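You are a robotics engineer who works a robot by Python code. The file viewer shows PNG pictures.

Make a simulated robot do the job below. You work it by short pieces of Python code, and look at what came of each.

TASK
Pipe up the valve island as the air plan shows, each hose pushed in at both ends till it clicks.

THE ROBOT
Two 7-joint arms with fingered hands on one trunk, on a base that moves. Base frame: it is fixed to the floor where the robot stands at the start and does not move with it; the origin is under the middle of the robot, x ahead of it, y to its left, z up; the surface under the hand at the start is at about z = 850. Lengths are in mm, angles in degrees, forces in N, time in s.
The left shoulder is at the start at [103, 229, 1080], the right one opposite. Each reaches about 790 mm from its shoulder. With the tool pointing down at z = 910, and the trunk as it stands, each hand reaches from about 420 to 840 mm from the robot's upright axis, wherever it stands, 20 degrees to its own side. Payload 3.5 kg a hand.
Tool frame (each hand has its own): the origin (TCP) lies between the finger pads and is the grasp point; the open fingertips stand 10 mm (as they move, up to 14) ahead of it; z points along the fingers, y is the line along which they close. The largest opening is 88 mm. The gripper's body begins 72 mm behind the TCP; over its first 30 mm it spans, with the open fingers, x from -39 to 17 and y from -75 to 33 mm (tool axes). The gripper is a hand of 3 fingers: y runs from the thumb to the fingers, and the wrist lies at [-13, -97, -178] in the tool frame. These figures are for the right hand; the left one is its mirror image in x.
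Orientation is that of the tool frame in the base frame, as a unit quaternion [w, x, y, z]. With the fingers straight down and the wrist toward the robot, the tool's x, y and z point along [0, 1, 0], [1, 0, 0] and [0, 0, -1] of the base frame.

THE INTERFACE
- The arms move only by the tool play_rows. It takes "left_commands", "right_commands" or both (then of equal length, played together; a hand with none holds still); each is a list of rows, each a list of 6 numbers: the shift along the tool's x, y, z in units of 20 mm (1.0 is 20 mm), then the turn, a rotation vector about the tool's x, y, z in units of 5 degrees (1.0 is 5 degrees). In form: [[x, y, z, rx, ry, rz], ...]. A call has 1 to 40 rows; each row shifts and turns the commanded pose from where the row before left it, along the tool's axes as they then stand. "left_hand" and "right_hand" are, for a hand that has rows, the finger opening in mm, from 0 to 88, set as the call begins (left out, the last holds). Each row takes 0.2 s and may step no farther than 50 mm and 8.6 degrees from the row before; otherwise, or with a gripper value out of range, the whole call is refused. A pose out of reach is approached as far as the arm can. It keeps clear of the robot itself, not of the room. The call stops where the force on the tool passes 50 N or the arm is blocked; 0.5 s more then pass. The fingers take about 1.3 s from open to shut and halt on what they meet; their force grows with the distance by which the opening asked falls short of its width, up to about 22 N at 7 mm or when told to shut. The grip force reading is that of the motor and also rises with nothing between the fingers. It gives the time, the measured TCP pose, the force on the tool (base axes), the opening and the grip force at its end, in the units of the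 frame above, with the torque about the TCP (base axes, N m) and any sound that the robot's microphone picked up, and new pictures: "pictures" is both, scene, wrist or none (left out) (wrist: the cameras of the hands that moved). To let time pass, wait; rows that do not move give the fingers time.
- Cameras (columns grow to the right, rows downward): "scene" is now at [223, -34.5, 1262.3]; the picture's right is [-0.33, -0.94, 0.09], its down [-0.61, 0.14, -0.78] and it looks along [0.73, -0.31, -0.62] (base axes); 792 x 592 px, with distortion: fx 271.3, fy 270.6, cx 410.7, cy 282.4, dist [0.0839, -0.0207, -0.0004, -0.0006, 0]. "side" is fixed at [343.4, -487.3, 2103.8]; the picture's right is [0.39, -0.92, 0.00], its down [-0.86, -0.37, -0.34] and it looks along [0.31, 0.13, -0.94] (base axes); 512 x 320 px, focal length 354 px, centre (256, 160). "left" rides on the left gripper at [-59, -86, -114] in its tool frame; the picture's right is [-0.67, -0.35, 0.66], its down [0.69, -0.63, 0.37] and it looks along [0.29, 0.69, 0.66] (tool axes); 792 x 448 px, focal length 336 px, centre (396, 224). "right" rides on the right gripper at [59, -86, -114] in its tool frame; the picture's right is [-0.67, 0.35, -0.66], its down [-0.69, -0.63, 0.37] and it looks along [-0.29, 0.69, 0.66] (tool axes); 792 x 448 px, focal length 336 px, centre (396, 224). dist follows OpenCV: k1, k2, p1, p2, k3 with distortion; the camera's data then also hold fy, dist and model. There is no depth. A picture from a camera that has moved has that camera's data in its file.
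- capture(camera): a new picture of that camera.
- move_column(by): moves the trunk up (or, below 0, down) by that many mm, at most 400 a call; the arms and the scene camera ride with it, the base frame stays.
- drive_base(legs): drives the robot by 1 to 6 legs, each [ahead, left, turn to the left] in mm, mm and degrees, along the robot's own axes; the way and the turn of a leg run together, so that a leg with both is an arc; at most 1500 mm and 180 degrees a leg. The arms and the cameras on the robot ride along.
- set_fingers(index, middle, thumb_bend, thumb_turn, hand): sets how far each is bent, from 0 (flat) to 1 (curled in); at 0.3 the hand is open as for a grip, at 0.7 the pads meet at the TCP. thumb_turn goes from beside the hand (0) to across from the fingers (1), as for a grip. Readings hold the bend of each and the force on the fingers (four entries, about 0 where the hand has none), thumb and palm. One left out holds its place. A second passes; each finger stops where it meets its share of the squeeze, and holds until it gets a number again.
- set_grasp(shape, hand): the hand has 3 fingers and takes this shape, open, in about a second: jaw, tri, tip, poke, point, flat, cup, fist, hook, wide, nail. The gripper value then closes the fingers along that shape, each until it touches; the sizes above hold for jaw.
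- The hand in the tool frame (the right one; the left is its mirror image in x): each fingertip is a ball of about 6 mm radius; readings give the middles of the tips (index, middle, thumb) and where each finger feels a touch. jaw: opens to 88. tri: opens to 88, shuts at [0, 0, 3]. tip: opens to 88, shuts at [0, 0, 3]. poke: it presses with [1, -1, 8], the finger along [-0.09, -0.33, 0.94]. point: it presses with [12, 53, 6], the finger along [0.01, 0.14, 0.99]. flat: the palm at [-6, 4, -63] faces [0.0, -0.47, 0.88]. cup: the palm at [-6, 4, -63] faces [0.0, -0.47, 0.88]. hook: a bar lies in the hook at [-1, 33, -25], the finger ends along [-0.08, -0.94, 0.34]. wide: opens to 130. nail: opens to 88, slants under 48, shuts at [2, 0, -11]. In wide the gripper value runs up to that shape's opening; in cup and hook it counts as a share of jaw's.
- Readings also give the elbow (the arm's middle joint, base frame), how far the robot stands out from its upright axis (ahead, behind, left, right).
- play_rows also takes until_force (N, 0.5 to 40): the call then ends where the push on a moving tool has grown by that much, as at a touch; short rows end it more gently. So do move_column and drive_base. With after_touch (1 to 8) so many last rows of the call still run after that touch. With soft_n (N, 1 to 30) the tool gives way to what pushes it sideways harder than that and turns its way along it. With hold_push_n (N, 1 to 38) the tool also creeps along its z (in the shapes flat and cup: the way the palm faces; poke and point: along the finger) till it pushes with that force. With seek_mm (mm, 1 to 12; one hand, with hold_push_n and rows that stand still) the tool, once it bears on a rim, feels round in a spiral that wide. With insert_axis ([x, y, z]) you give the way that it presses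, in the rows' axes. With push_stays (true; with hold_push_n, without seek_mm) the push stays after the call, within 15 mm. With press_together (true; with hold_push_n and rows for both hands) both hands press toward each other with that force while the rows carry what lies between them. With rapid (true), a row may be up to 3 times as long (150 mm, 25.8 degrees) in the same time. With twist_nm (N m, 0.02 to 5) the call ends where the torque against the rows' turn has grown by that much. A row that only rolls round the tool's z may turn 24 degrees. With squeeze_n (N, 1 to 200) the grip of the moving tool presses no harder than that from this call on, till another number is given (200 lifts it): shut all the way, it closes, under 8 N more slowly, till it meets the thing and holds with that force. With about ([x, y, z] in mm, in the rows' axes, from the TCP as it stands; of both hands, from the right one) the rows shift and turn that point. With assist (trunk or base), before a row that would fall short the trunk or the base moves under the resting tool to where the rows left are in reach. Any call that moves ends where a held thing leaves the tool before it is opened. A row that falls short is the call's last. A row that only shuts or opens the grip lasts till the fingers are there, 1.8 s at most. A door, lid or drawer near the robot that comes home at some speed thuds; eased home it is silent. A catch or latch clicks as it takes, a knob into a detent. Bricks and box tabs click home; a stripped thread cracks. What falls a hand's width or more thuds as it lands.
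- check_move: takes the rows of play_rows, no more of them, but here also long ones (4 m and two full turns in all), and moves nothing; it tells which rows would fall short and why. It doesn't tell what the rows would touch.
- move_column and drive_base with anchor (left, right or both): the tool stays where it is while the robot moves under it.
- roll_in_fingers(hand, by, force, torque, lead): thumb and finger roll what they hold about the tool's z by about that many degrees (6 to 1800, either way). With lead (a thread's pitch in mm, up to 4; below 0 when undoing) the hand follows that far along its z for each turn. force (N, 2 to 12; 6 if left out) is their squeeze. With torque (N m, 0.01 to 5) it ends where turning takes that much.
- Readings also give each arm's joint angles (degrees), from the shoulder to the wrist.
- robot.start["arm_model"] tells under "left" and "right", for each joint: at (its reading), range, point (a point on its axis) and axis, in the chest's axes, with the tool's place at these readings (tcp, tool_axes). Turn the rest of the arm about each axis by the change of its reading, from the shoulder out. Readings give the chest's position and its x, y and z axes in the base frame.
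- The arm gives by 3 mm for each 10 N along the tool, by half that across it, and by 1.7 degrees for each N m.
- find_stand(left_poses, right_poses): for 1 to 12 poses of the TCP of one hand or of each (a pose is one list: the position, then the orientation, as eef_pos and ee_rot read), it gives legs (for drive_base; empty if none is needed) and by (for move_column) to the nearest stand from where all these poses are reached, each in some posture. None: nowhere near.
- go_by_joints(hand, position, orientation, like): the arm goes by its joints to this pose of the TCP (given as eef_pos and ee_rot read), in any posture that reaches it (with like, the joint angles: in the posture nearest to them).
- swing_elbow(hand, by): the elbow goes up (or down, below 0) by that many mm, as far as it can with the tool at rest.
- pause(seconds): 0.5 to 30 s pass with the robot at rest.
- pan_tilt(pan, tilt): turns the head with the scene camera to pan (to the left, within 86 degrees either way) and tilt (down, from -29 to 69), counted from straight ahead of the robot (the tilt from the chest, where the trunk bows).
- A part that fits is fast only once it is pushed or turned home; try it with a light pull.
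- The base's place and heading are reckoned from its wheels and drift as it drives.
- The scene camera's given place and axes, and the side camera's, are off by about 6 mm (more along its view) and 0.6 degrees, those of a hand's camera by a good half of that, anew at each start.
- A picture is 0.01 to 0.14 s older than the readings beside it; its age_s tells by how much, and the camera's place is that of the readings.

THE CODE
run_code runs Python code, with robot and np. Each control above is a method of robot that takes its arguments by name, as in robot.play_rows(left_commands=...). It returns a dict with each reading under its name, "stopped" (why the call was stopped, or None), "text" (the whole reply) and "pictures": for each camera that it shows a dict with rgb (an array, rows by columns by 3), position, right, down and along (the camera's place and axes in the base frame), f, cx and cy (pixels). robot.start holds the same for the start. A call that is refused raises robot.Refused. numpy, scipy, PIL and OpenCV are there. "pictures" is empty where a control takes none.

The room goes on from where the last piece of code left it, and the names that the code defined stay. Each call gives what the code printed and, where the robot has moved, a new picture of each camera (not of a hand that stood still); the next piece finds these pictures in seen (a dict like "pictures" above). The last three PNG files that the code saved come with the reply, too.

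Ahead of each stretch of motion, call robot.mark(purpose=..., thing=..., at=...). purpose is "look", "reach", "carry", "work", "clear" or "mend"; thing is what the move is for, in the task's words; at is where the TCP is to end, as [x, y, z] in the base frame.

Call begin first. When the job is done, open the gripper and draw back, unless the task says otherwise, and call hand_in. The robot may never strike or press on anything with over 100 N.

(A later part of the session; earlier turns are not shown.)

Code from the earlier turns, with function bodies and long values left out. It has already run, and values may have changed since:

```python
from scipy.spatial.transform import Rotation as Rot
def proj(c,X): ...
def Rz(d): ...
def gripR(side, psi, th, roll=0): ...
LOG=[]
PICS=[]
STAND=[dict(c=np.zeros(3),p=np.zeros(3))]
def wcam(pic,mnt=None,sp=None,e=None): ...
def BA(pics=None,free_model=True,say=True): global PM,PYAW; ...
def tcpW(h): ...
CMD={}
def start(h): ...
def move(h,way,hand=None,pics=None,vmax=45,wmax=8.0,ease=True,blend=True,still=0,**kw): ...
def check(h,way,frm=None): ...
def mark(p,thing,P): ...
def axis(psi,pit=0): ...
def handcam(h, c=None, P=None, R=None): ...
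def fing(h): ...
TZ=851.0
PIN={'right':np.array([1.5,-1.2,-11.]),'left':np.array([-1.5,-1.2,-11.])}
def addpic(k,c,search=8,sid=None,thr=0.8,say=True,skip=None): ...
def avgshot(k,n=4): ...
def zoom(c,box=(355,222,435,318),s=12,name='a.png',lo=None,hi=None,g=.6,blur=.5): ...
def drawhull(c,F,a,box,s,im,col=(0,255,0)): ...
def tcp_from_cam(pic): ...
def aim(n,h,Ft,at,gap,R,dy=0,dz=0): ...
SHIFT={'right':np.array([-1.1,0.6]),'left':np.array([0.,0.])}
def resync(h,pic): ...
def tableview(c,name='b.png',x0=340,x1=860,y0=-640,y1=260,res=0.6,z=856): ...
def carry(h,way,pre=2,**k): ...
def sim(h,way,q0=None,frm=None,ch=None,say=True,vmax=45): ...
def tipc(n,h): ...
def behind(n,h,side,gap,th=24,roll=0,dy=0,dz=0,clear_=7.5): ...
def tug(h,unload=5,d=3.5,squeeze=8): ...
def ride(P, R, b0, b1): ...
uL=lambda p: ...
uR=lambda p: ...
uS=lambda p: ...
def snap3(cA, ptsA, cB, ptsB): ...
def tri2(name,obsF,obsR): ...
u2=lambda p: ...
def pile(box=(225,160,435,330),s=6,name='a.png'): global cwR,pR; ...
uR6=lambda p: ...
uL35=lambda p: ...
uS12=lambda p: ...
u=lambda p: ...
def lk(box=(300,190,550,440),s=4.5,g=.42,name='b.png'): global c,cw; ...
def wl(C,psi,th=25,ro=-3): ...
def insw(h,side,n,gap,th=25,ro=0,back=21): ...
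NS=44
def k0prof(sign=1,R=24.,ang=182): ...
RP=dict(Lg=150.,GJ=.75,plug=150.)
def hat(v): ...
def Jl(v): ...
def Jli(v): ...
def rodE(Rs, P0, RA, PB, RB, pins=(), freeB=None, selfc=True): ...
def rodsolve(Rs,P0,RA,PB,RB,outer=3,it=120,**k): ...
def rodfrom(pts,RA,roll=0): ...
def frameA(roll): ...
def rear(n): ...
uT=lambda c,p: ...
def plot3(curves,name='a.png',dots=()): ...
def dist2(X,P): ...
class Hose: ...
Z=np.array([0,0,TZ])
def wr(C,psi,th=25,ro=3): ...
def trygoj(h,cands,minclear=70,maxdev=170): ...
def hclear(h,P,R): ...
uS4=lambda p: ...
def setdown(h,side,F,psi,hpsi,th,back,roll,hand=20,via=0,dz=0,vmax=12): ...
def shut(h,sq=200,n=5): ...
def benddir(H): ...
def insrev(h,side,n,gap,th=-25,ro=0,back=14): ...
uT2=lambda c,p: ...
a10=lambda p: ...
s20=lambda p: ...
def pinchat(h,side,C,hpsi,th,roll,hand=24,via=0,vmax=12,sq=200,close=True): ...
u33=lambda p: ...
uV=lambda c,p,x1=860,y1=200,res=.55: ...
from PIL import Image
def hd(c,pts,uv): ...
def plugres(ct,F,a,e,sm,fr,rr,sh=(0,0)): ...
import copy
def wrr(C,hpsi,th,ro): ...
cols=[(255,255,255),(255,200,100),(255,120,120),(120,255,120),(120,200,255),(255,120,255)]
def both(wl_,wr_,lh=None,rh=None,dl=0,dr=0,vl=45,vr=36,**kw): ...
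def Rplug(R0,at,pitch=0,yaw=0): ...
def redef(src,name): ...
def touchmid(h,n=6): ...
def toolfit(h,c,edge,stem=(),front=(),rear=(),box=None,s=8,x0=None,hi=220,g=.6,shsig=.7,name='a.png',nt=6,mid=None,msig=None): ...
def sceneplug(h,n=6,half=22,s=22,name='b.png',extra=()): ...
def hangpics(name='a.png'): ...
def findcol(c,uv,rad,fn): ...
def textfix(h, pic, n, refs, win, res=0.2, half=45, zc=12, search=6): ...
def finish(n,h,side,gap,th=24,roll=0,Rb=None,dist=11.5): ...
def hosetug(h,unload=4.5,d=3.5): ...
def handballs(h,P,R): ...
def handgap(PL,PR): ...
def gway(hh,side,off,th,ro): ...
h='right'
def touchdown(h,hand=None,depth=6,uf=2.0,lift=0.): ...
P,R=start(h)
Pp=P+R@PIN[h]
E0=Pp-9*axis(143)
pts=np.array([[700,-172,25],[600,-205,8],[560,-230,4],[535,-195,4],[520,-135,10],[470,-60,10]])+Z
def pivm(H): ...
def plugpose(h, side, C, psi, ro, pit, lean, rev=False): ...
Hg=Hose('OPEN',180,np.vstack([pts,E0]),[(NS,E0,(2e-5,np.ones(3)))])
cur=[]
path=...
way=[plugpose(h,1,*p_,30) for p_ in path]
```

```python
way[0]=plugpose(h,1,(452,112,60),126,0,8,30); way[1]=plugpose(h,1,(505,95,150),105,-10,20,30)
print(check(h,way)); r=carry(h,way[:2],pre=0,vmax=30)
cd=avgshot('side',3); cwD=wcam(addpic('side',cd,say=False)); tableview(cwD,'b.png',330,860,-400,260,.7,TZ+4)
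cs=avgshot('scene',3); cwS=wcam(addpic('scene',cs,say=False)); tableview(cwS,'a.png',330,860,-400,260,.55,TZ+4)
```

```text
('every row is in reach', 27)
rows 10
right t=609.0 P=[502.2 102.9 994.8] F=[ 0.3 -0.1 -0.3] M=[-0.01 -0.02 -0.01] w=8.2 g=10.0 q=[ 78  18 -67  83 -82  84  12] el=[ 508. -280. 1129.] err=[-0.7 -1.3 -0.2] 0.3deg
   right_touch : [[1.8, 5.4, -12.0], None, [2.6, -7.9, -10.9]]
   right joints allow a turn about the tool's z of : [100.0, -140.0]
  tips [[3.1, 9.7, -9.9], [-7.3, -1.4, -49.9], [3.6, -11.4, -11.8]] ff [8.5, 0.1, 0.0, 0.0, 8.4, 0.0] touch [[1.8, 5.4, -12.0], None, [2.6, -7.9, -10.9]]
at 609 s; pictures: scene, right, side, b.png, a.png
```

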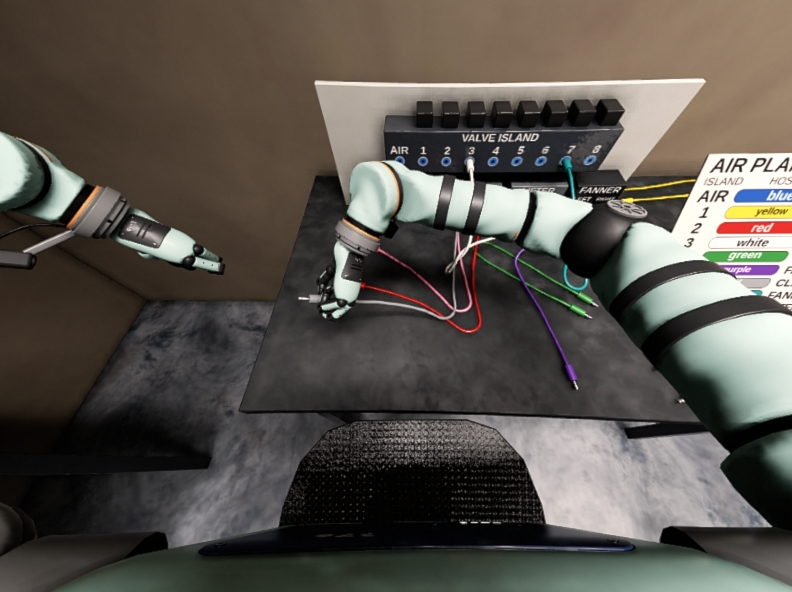

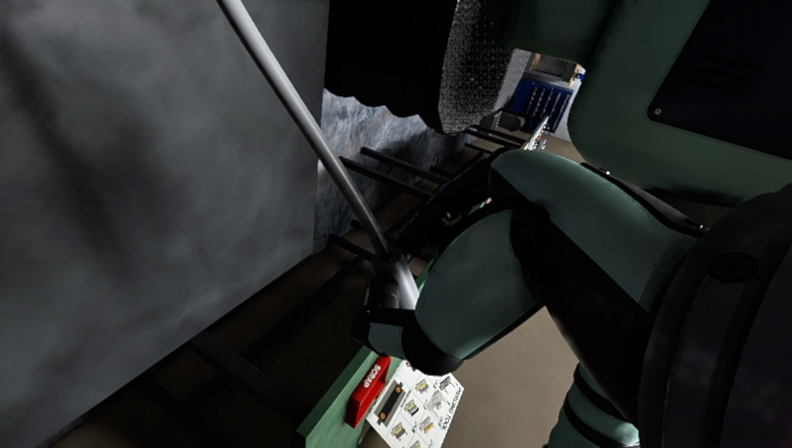

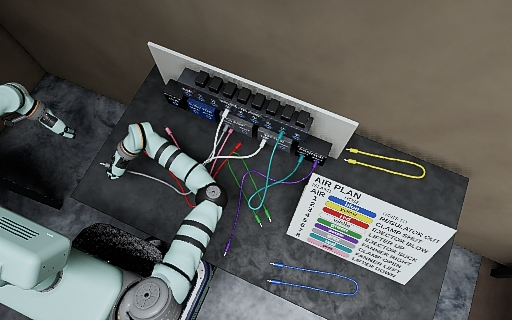

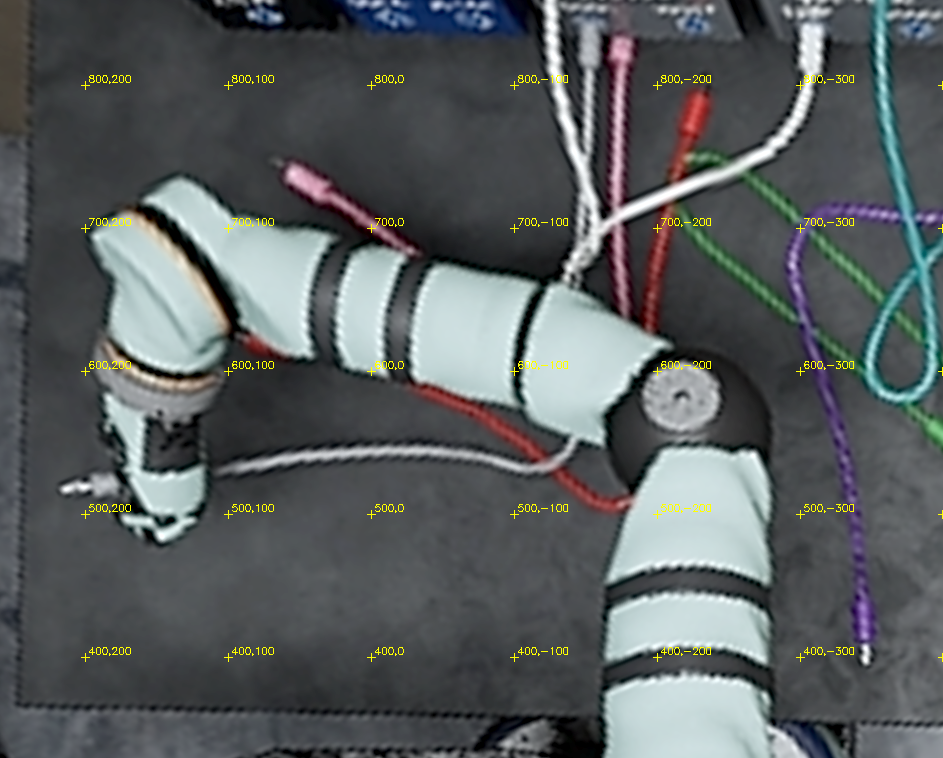

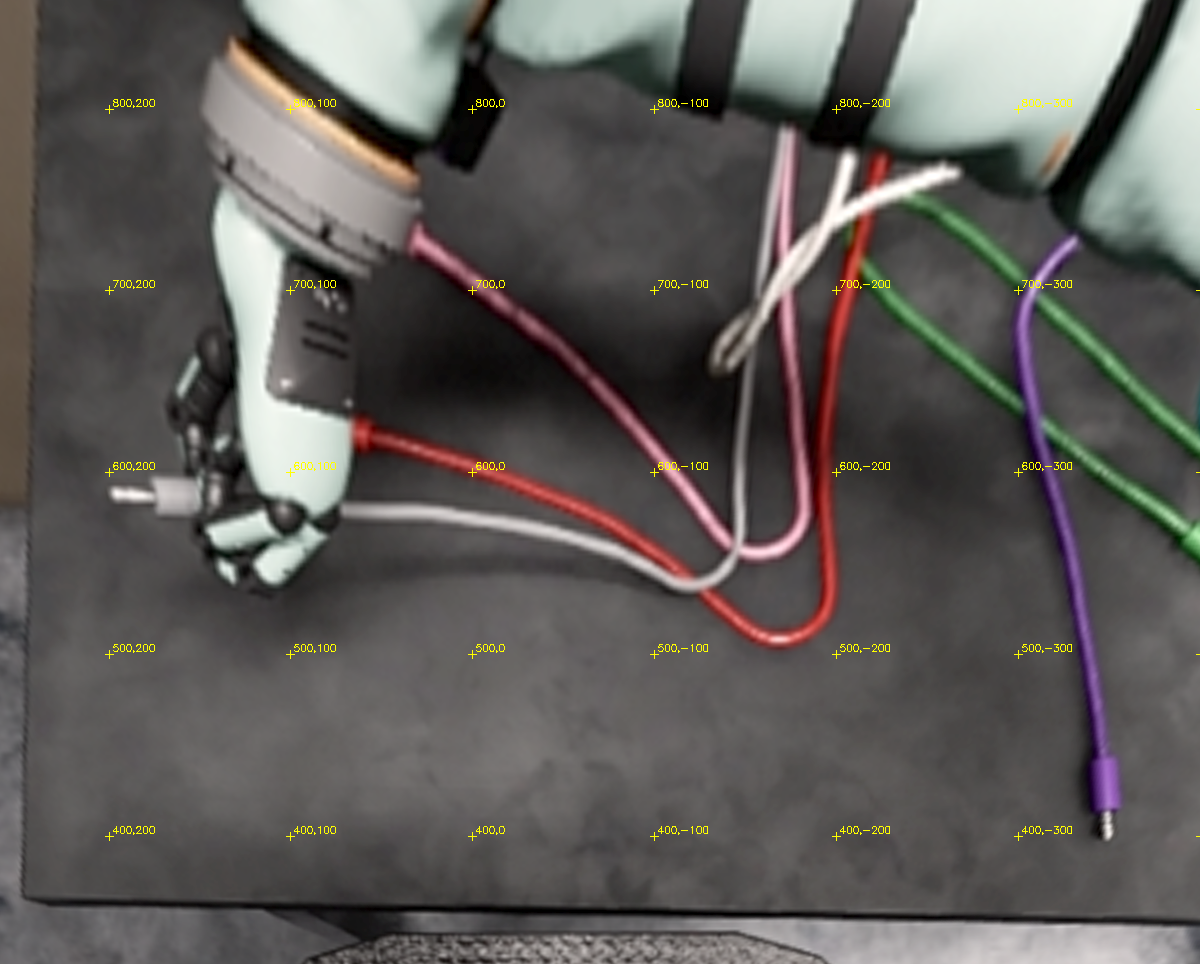

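```python
path2=[((572,0,245),68,-38,32),((628,-125,288),30,-55,32),((685,-250,262),6,-60,20),((740,-322,192),0,-62,4),((758,-325,178),-1,-62,0)]
way=[plugpose(h,1,*p_,29) for p_ in path2]
t_,_=check(h,way); print(t_)
if t_.startswith('every'):
    r=carry(h,way,pre=0,vmax=34)
    c=avgshot(h,6); pic=addpic(h,c,search=12,thr=.75); BA([p for p in PICS if p['s']==len(STAND)-1],free_model=False); resync(h,pic)
    RF=(340,225,450,335); zoom(c,RF,10,'a.png',hi=130,g=.55)
```

```text
every row is in reach
rows 23
right t=614.0 P=[ 763.6 -334.8 1023.4] F=[ 0.  -0.4 -1.1] M=[ 0.03 -0.04 -0.03] w=8.5 g=9.7 q=[  93   53  -90   85 -139   93   97] el=[ 483. -429. 1257.] err=[-1.  -2.4 -0.4] 0.2deg
   right_touch : [[3.0, 6.7, -10.9], None, [2.9, -7.3, -11.2]]
   right joints allow a turn about the tool's z of : [40.0, -170.0]
  tips [[3.3, 9.2, -11.1], [-7.0, -0.7, -48.6], [2.3, -11.1, -12.0]] ff [16.9, 0.0, 0.0, 0.0, 16.4, 0.0] touch [[3.0, 6.7, -10.9], None, [2.9, -7.3, -11.2]]
right 5 ports; offset [-0.  -0.4  1.2] spread [0.  0.3 0.2] ncc 0.92 
rms 0.27 panel [ 827.05   -1.04 1027.82  902.8 ] +- [0. 0. 0. 0.] pitch -49.97 stand [ 8.74  4.59 -0.98] +- [0.73 1.1  0.1 ]
at 615 s; pictures: scene, right, side, a.png
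```

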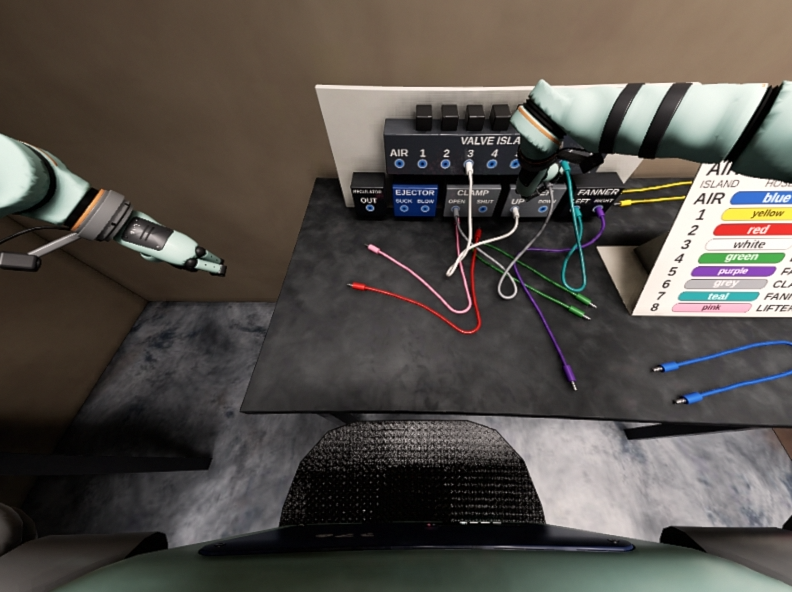

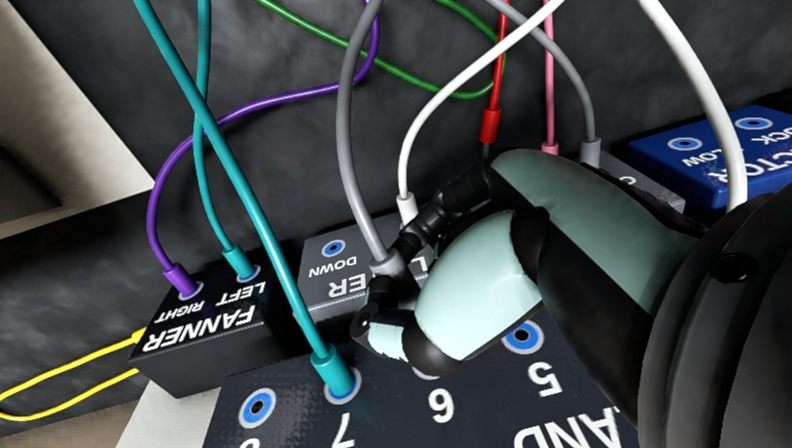

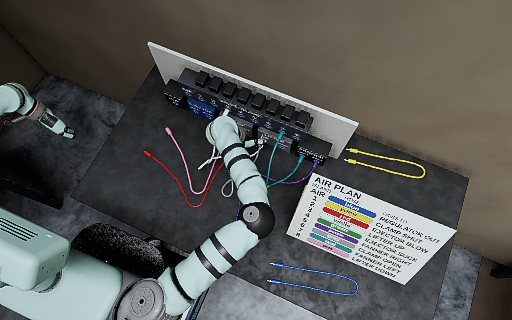

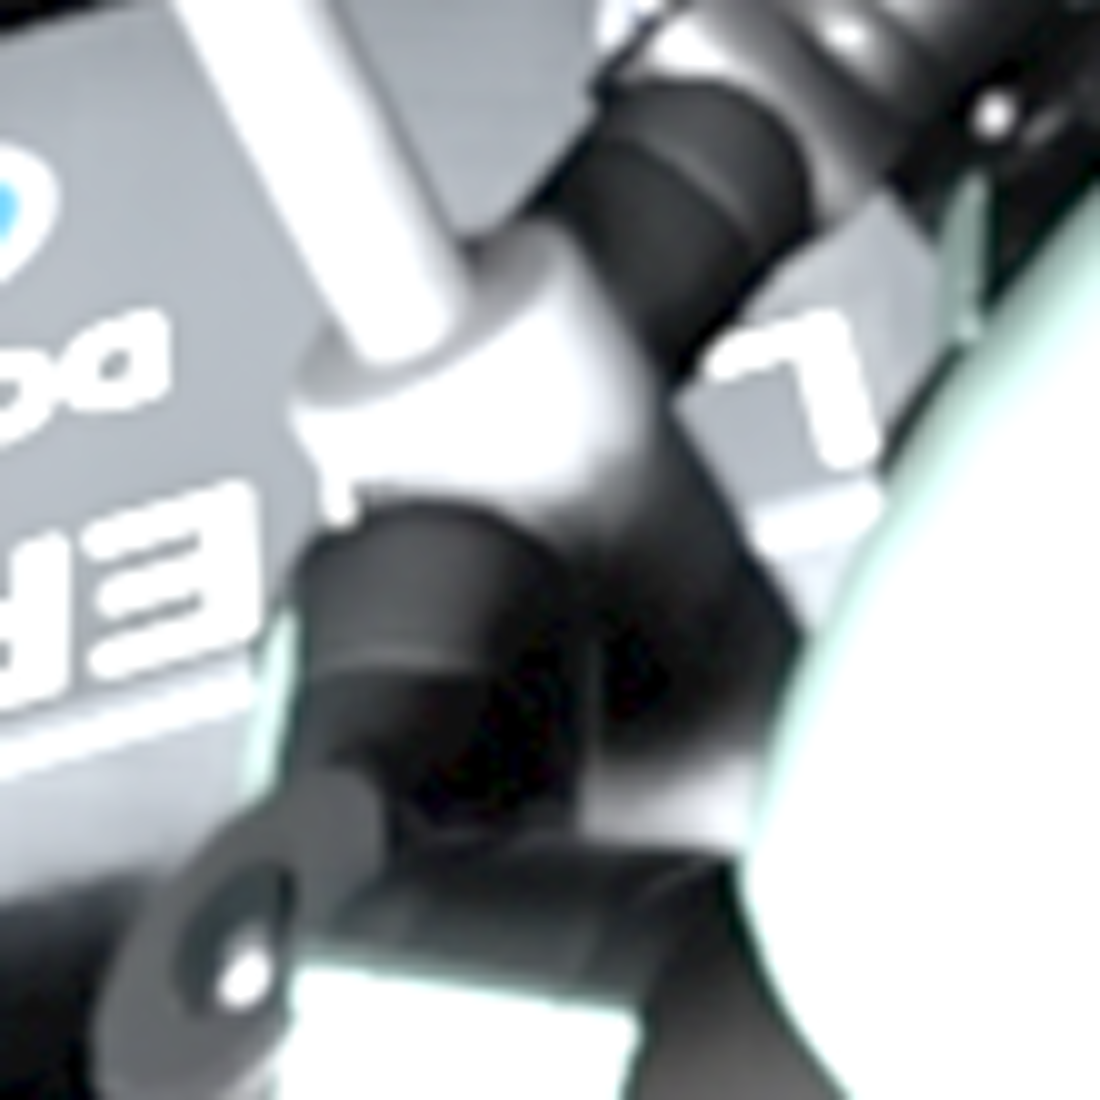

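```python
Ft,at=toolfit(h,c,[(575,245),(625,330),(675,412),(740,520),(800,625),(296,425),(322,475)],(),(),[(296,400),(330,335),(500,235),(545,220),(565,255),(520,320),(440,375),(350,405)],RF,10,x0=(np.array([-15,0,-4.]),np.array([-.95,0,.3])),hi=210,nt=1)
tipc('6',h); cw_,box=sceneplug(h)
```

```text
front [-17.   -4.4  -7.2] axis [-0.97 -0.18  0.16] +- [0.8 0.9] lean 9.1 yaw -10.8 shift/bias [-0.6  0.4  0.1] tip [-32.1  -7.2  -4.8] +- [0.4 0.8 0.8]
  res [-0.6 -0.5 -0.1  0.3 -0.   0.   1.1 -1.3 -0.5 -0.4  1.3 -0.3  0.7  0.5 -1.   0.3 -0.2 -0.2  0.4 -0.7  0.3  0.4  0.3] pinch behind front 20.7 mid [  3.   -0.3 -11. ] 1
  tip (est) rel port [-35.2   4.9  11.1] heading 12.6 pitch 18.6
at 618 s; pictures: a.png, b.png
```

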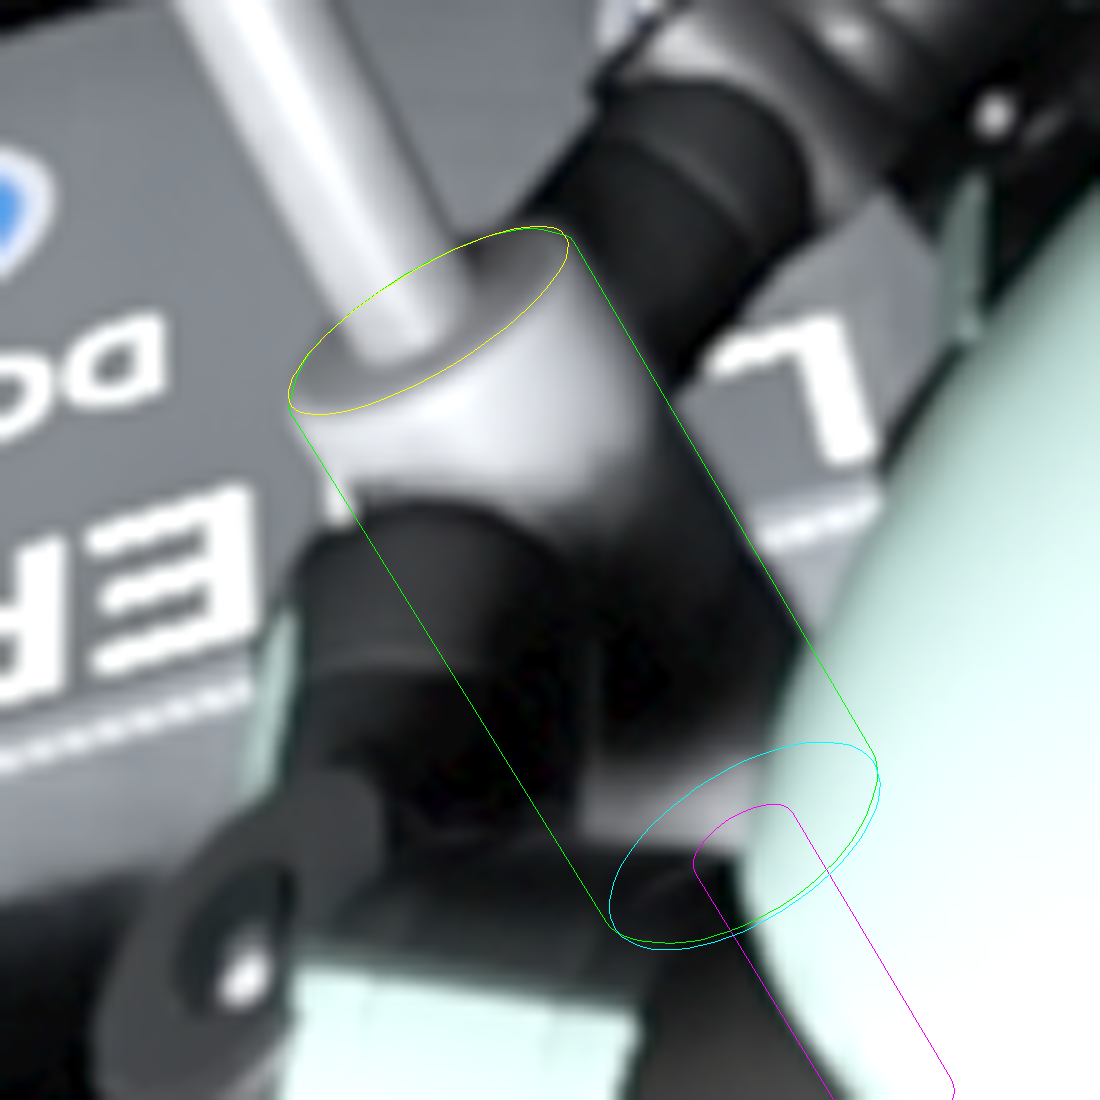

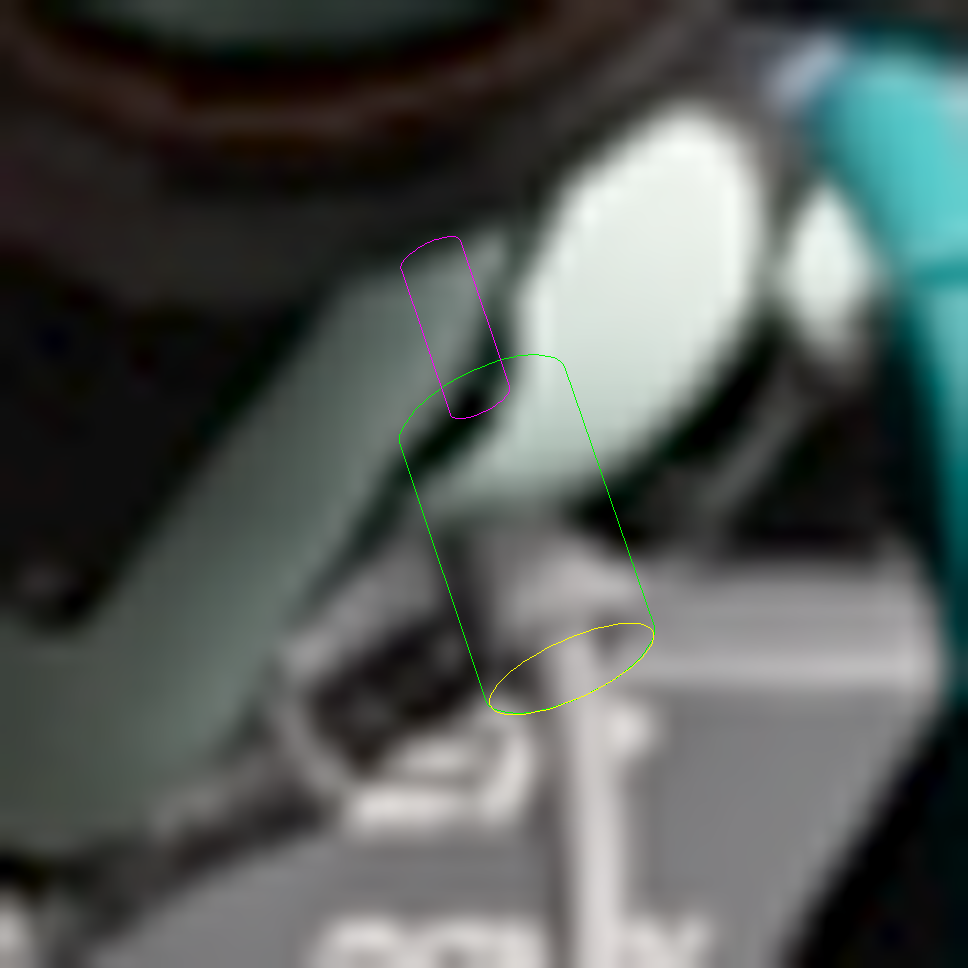

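```python
import time, inspect
c=avgshot('right',2); Image.fromarray(c['rgb'].astype(np.uint8)).save('a.png')
cs=avgshot('scene',2); Image.fromarray(cs['rgb'].astype(np.uint8)).resize((1584,1184)).save('b.png')
P,R=start(h); print(P,tcpW(h)[0]); tipc('6',h)
for pit,yaw in [(4.5,0),(8,4),(10,5),(12,6),(14,6)]:
    R3=Rplug(R,at,pit,yaw)
    for gap in (5,-8,-15.5):
        P3,_=aim('6',h,Ft,at,gap,R3)
        print(pit,yaw,gap,hclear(h,P3,R3))
```

```text
[ 764.12 -333.34 1023.25] [ 763.64 -334.5  1023.4 ]
  tip (est) rel port [-35.2   4.9  11.1] heading 12.6 pitch 18.6
4.5 0 5 [102.  81.  17.  24.  28.  37.  26.  52.]
4.5 0 -8 [89. 69.  6. 11. 15. 24. 13. 45.]
4.5 0 -15.5 [82. 62. -1.  4.  7. 16.  5. 41.]
8 4 5 [109.  90.  24.  31.  33.  38.  29.  60.]
8 4 -8 [96. 77. 13. 18. 20. 25. 16. 51.]
8 4 -15.5 [89. 70.  7. 11. 12. 18.  8. 46.]
10 5 5 [111.  93.  27.  34.  34.  38.  30.  63.]
10 5 -8 [99. 81. 15. 21. 21. 25. 17. 54.]
10 5 -15.5 [92. 73.  9. 13. 13. 18. 10. 49.]
12 6 5 [113.  96.  30.  36.  35.  38.  32.  67.]
12 6 -8 [101.  84.  18.  23.  22.  25.  19.  57.]
12 6 -15.5 [95. 77. 11. 16. 15. 18. 11. 52.]
14 6 5 [115.  98.  32.  37.  36.  38.  33.  70.]
14 6 -8 [103.  86.  20.  24.  23.  25.  20.  60.]
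14 6 -15.5 [96. 79. 13. 17. 15. 17. 13. 54.]
at 621 s; pictures: a.png, b.png
```

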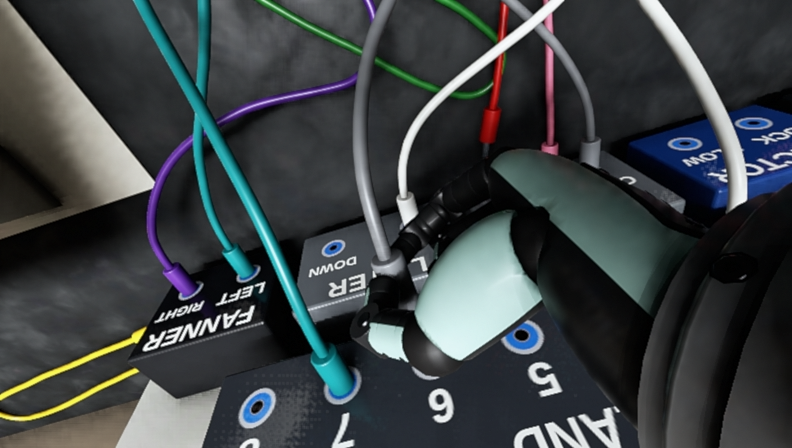

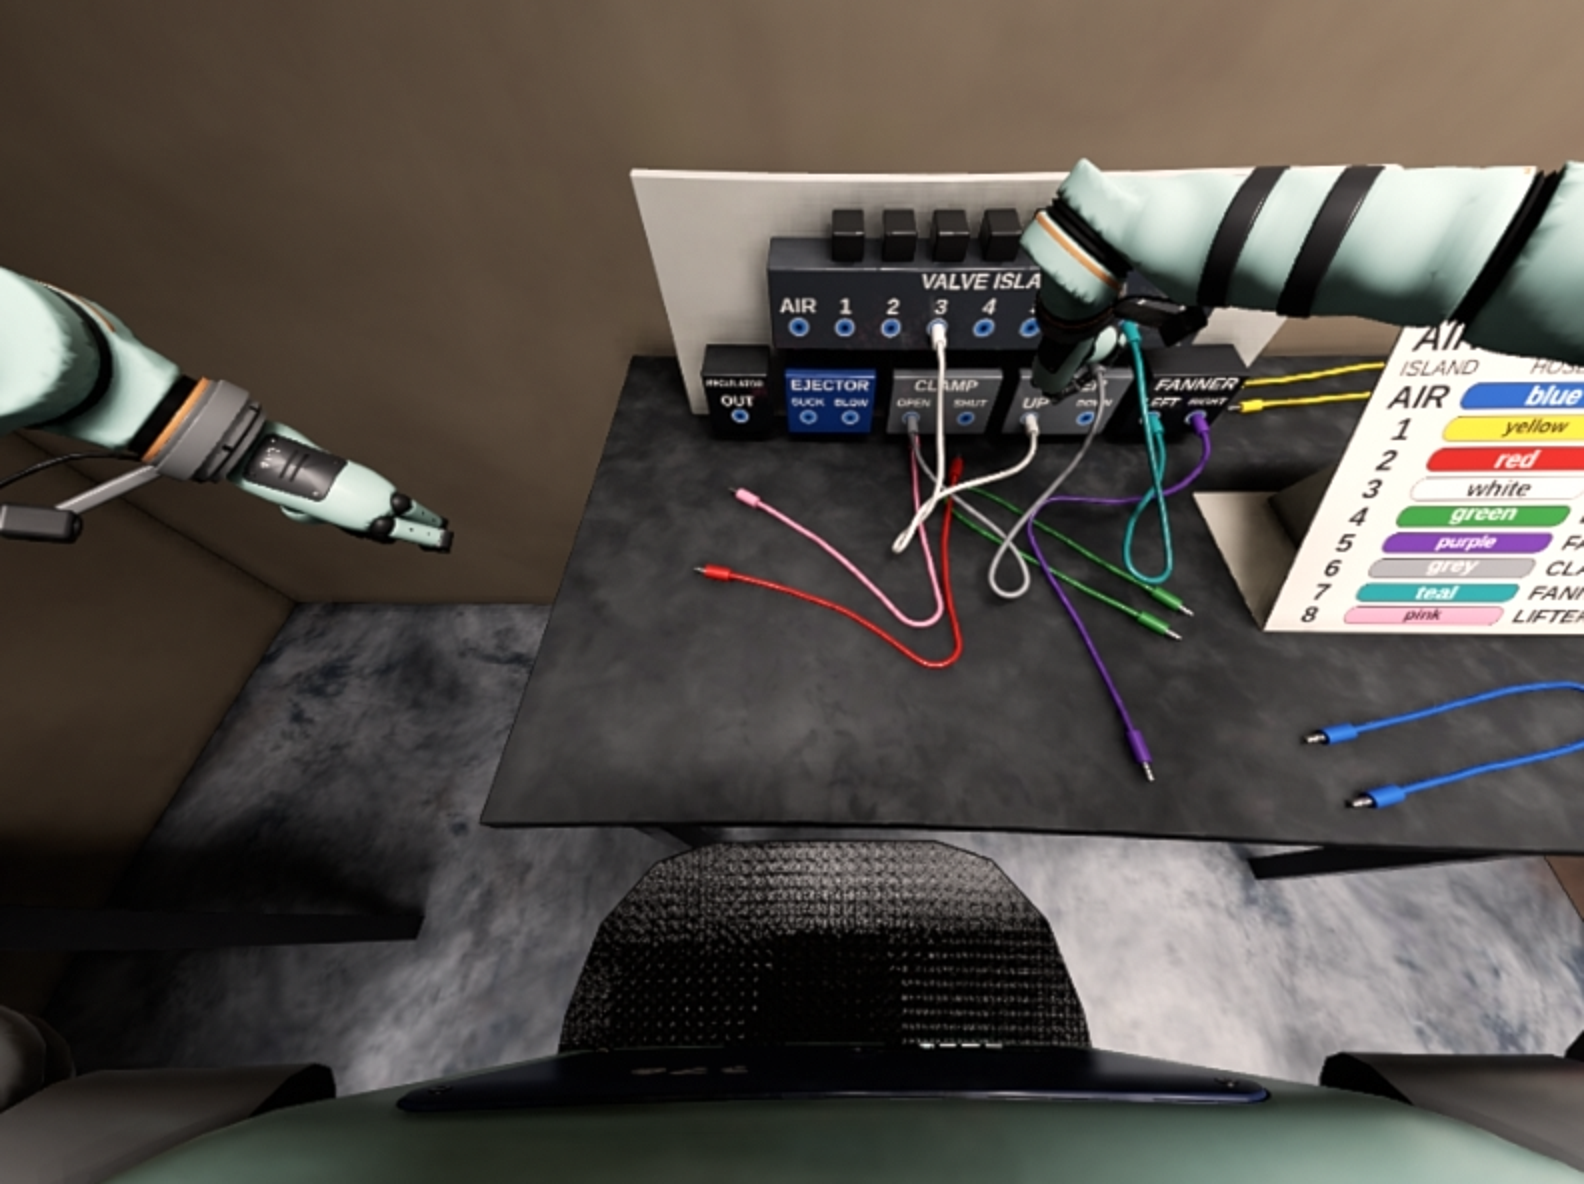

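```python
R3=Rplug(R,at,8,4); P3,_=aim('6',h,Ft,at,10,R3,dz=0)
print(P3, hclear(h,P3,R3))
mark('carry','grey hose',P3)
r=move(h,[(P3,R3)],vmax=12,wmax=4)
c=avgshot(h,4); pic=addpic(h,c,search=12,thr=.75)
zoom(c,RF,10,'a.png',hi=210,g=.6)
fing(h)
```

```text
[ 785.16 -334.62 1017.33] [113.  94.  29.  36.  38.  43.  34.  63.]
right t=622.5 P=[ 783.6 -333.7 1017.8] F=[-0.4 -0.1  0.1] M=[ 0.   -0.06 -0.03] w=9.1 g=10.4 q=[  94   42  -92   60 -130  100   83] el=[ 508. -370. 1244.] err=[-1.6  0.9  0.5] 0.4deg
   right_touch : [[3.5, 5.7, -10.9], None, [1.2, -8.4, -10.8]]
   right joints allow a turn about the tool's z of : [60.0, -30.0]
right 3 ports; offset [-0.  -0.2  0.6] spread [0.  0.3 0.1] ncc 0.91 {'8': ([0.1, 0.6], 0.92, 0.99), 'BLOW': ([-0.3, 0.6], 0.92, 1.0), 'DOWN': ([-0.2, 0.5], 0.91, 1.0)}
  tips [[3.2, 9.6, -11.2], [-7.0, -0.7, -48.6], [1.6, -11.9, -12.2]] ff [8.6, 0.1, 0.0, 0.0, 8.2, 0.0] touch [[3.5, 5.7, -10.9], None, [1.2, -8.4, -10.8]]
at 623 s; pictures: scene, right, side, a.png
```

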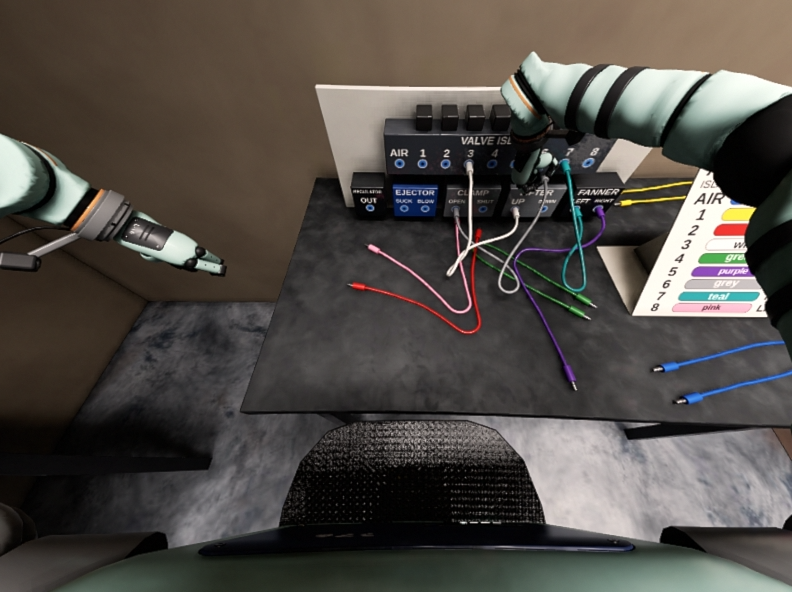

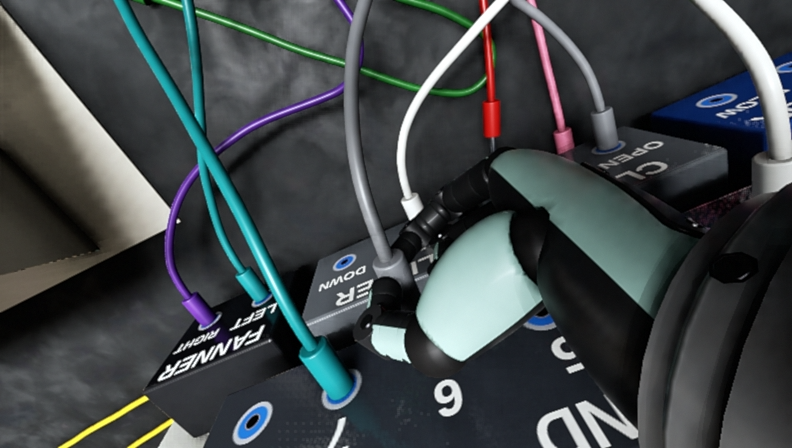

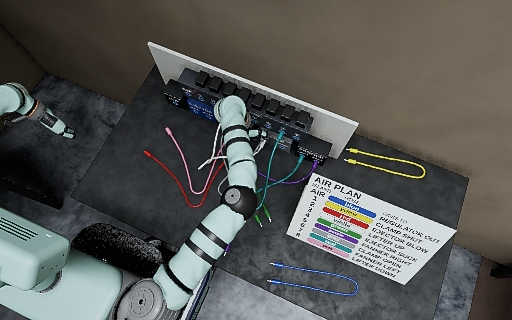

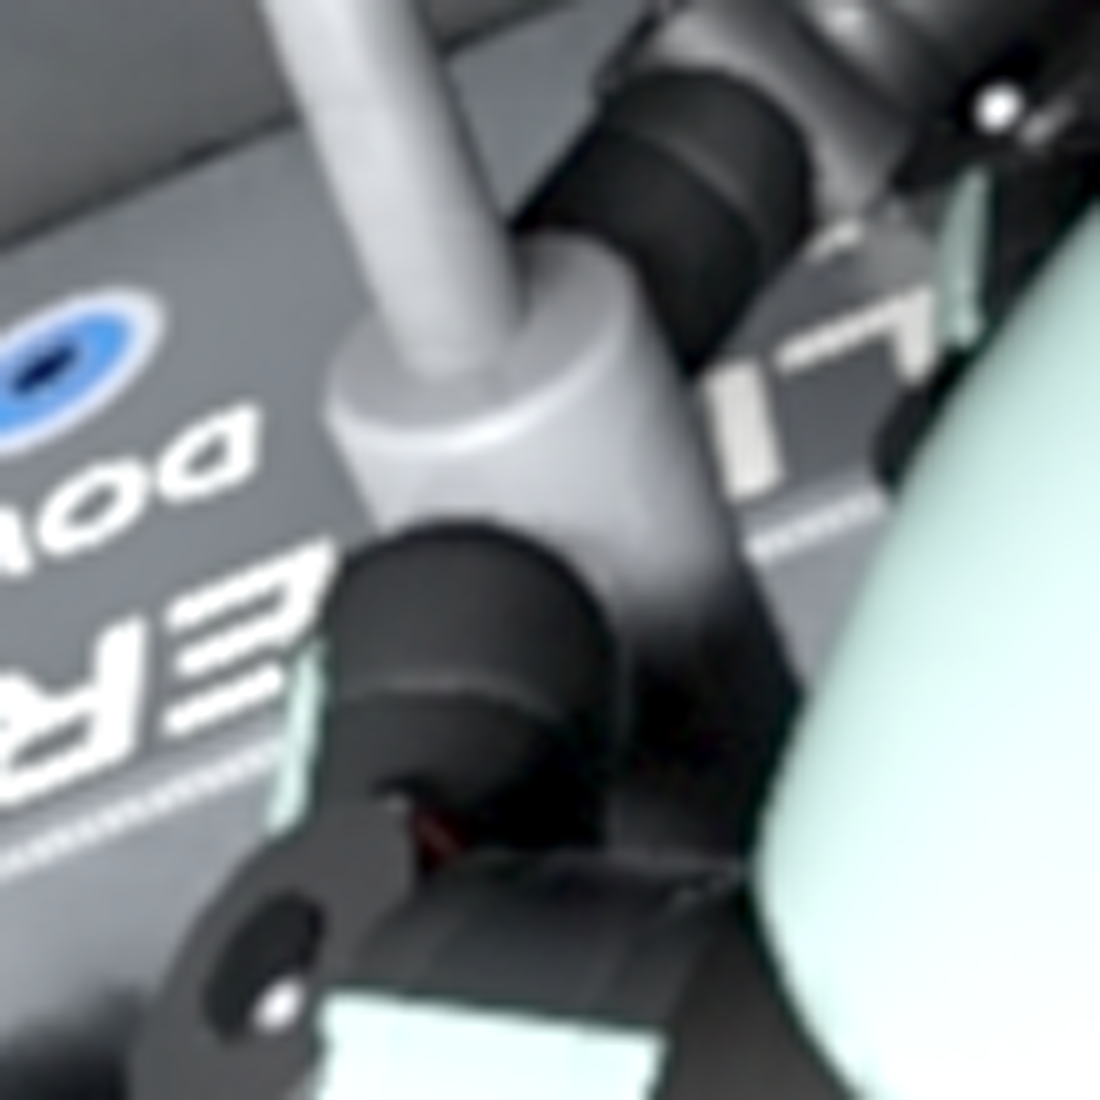

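```python
Ft0,at0=Ft.copy(),at.copy()
Ft,at=toolfit(h,c,[(645,295),(690,390),(742,525),(795,680),(338,440),(378,520)],rear=[(327,395),(345,345),(375,310),(545,232),(600,243),(400,448),(470,442),(545,405),(605,350)],box=RF,s=10,x0=(Ft0,at0),hi=210)
print(len(PICS) if 'PICS' in globals() else None, type(pic))
```

```text
front [-16.7  -2.5  -2.9] axis [-0.91 -0.08  0.4 ] +- [0.8 0.9] lean 23.4 yaw -5.0 shift/bias [-1.1  0.6  0.2] tip [-30.9  -3.7   3.2] +- [0.4 0.7 0.7]
  res [-0.3  1.3  0.7 -1.5  0.3 -0.2  0.3 -0.7 -0.8  0.9  0.6  0.7  0.8 -0.4 -1.2 -0.4  0.1  0.4 -0.3  0.6 -0.5 -0.2  0.5] pinch behind front 20.5 mid [  2.2  -1.  -10.7] 5
153 <class 'dict'>
at 623 s; pictures: a.png
```

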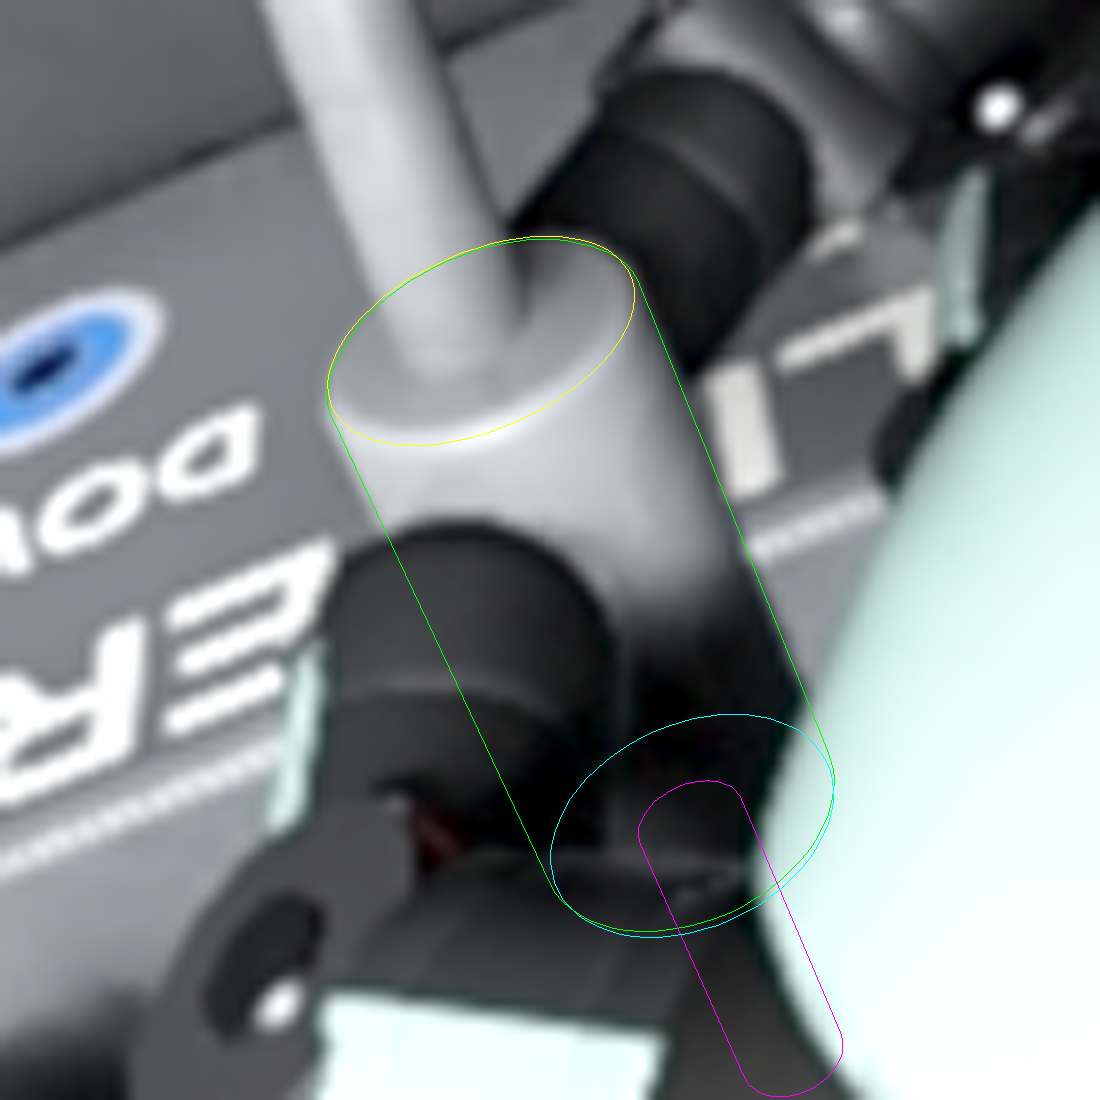

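```python
sid=len(STAND)-1
pS=addpic('scene',avgshot('scene',4),search=8)
BA([p for p in PICS if p['s']==sid][-8:],free_model=False)
resync(h,pic); tipc('6',h)
P,R=start(h)
cwS=wcam(pS)
F=P+R@Ft; a=R@at
u=proj(cwS,np.array([F]))[0]; box=(int(u[0])-30,int(u[1])-22,int(u[0])+40,int(u[1])+38)
im=zoom(pS['c'],box,14,None,hi=220,g=.6)
im2=drawhull(cwS,F,a,box,14,im.copy())
Image.fromarray(np.hstack([im,im2])).save('a.png')
```

```text
scene 9 ports; offset [0.  0.4 0.2] spread [0.  0.2 0.3] ncc 0.91 
rms 0.25 panel [ 827.05   -1.04 1027.82  902.8 ] +- [0. 0. 0. 0.] pitch -49.97 stand [ 8.68  4.62 -0.99] +- [0.51 0.79 0.07]
  tip (est) rel port [-9.5 -4.8 -6.9] heading -5.4 pitch -4.0
at 623 s; pictures: a.png
```

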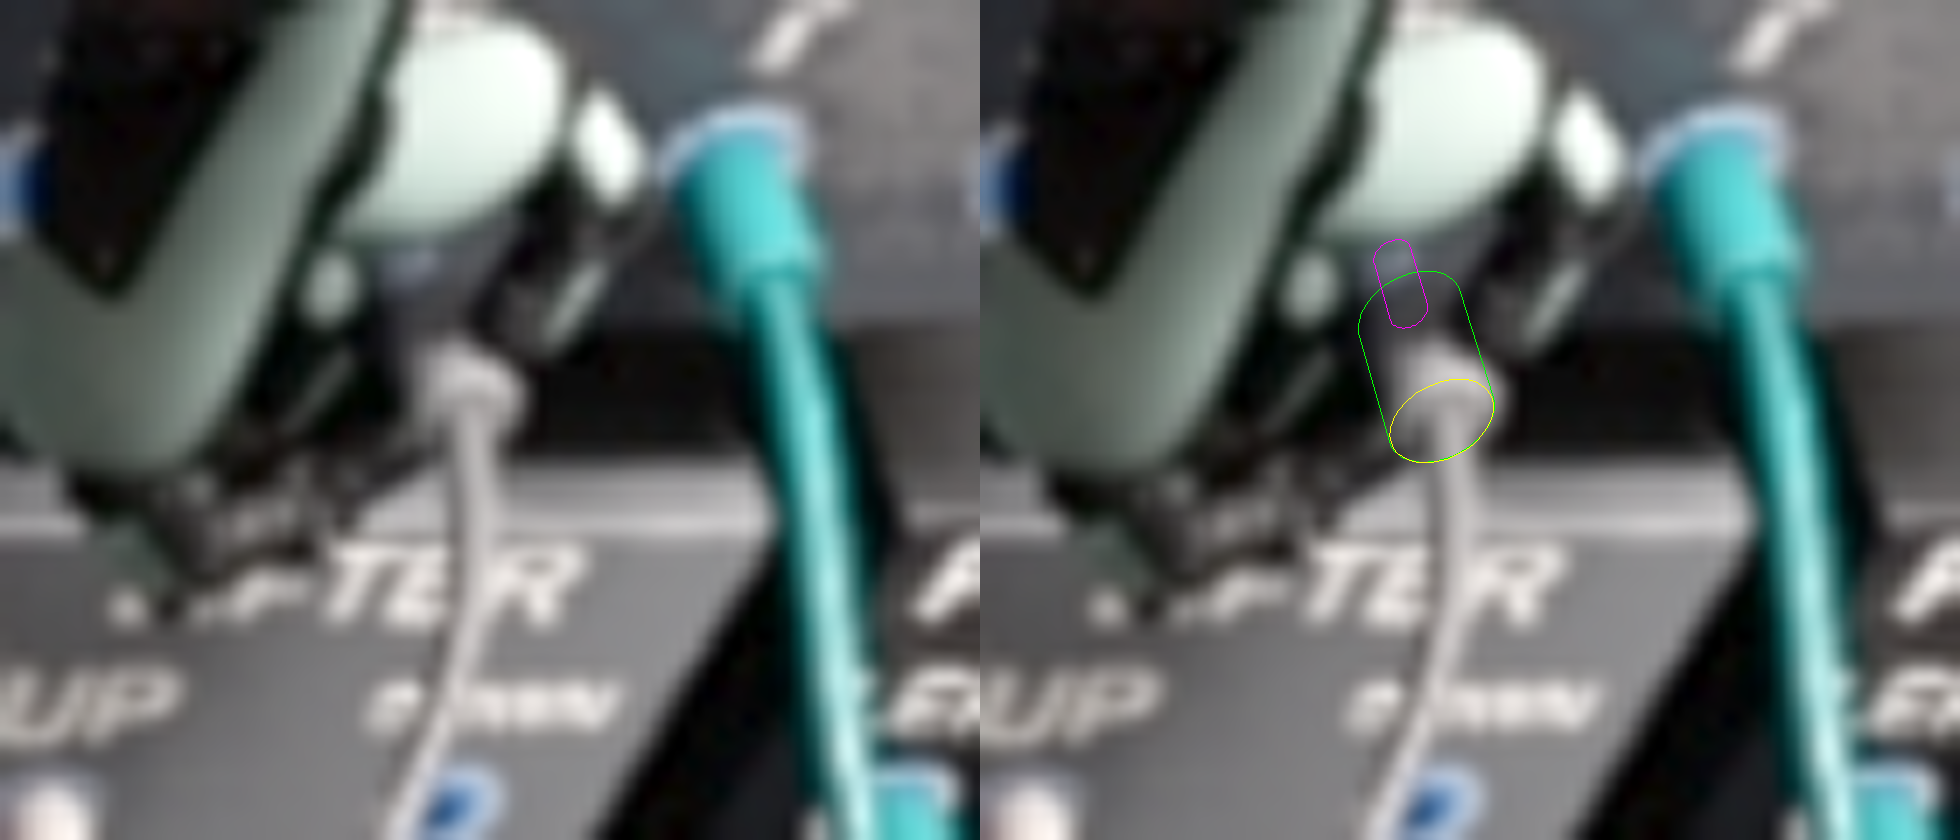

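```python
rp=[p for p in PICS if p['k']=='right'][-3:]
ims=[]
for p in rp[-2:]:
    cc=p['c']; ct=handcam(h,cc,np.zeros(3),np.eye(3)); ct['cx']-=SHIFT[h][0]; ct['cy']-=SHIFT[h][1]
    im=zoom(cc,(345,215,445,335),9,None,hi=210,g=.6)
    ims.append(im)
Image.fromarray(np.hstack(ims)).save('a.png')
print([p['st']['time'] if 'time' in p['st'] else None for p in rp])
cw_,box=sceneplug(h,6,half=20,s=24)
print(box)
print(pic['e'], tcp_from_cam(pic)[0], tcpW(h)[0], CMD[h][0])
```

```text
[None, None, None]
(523, 156, 563, 196)
[ 0.03 -0.38  0.34  0.03 -0.01  0.  ] [ 785.23 -334.19 1017.31] [ 783.5  -333.75 1017.8 ] [ 784.86 -334.2  1017.41]
at 623 s; pictures: a.png, b.png
```

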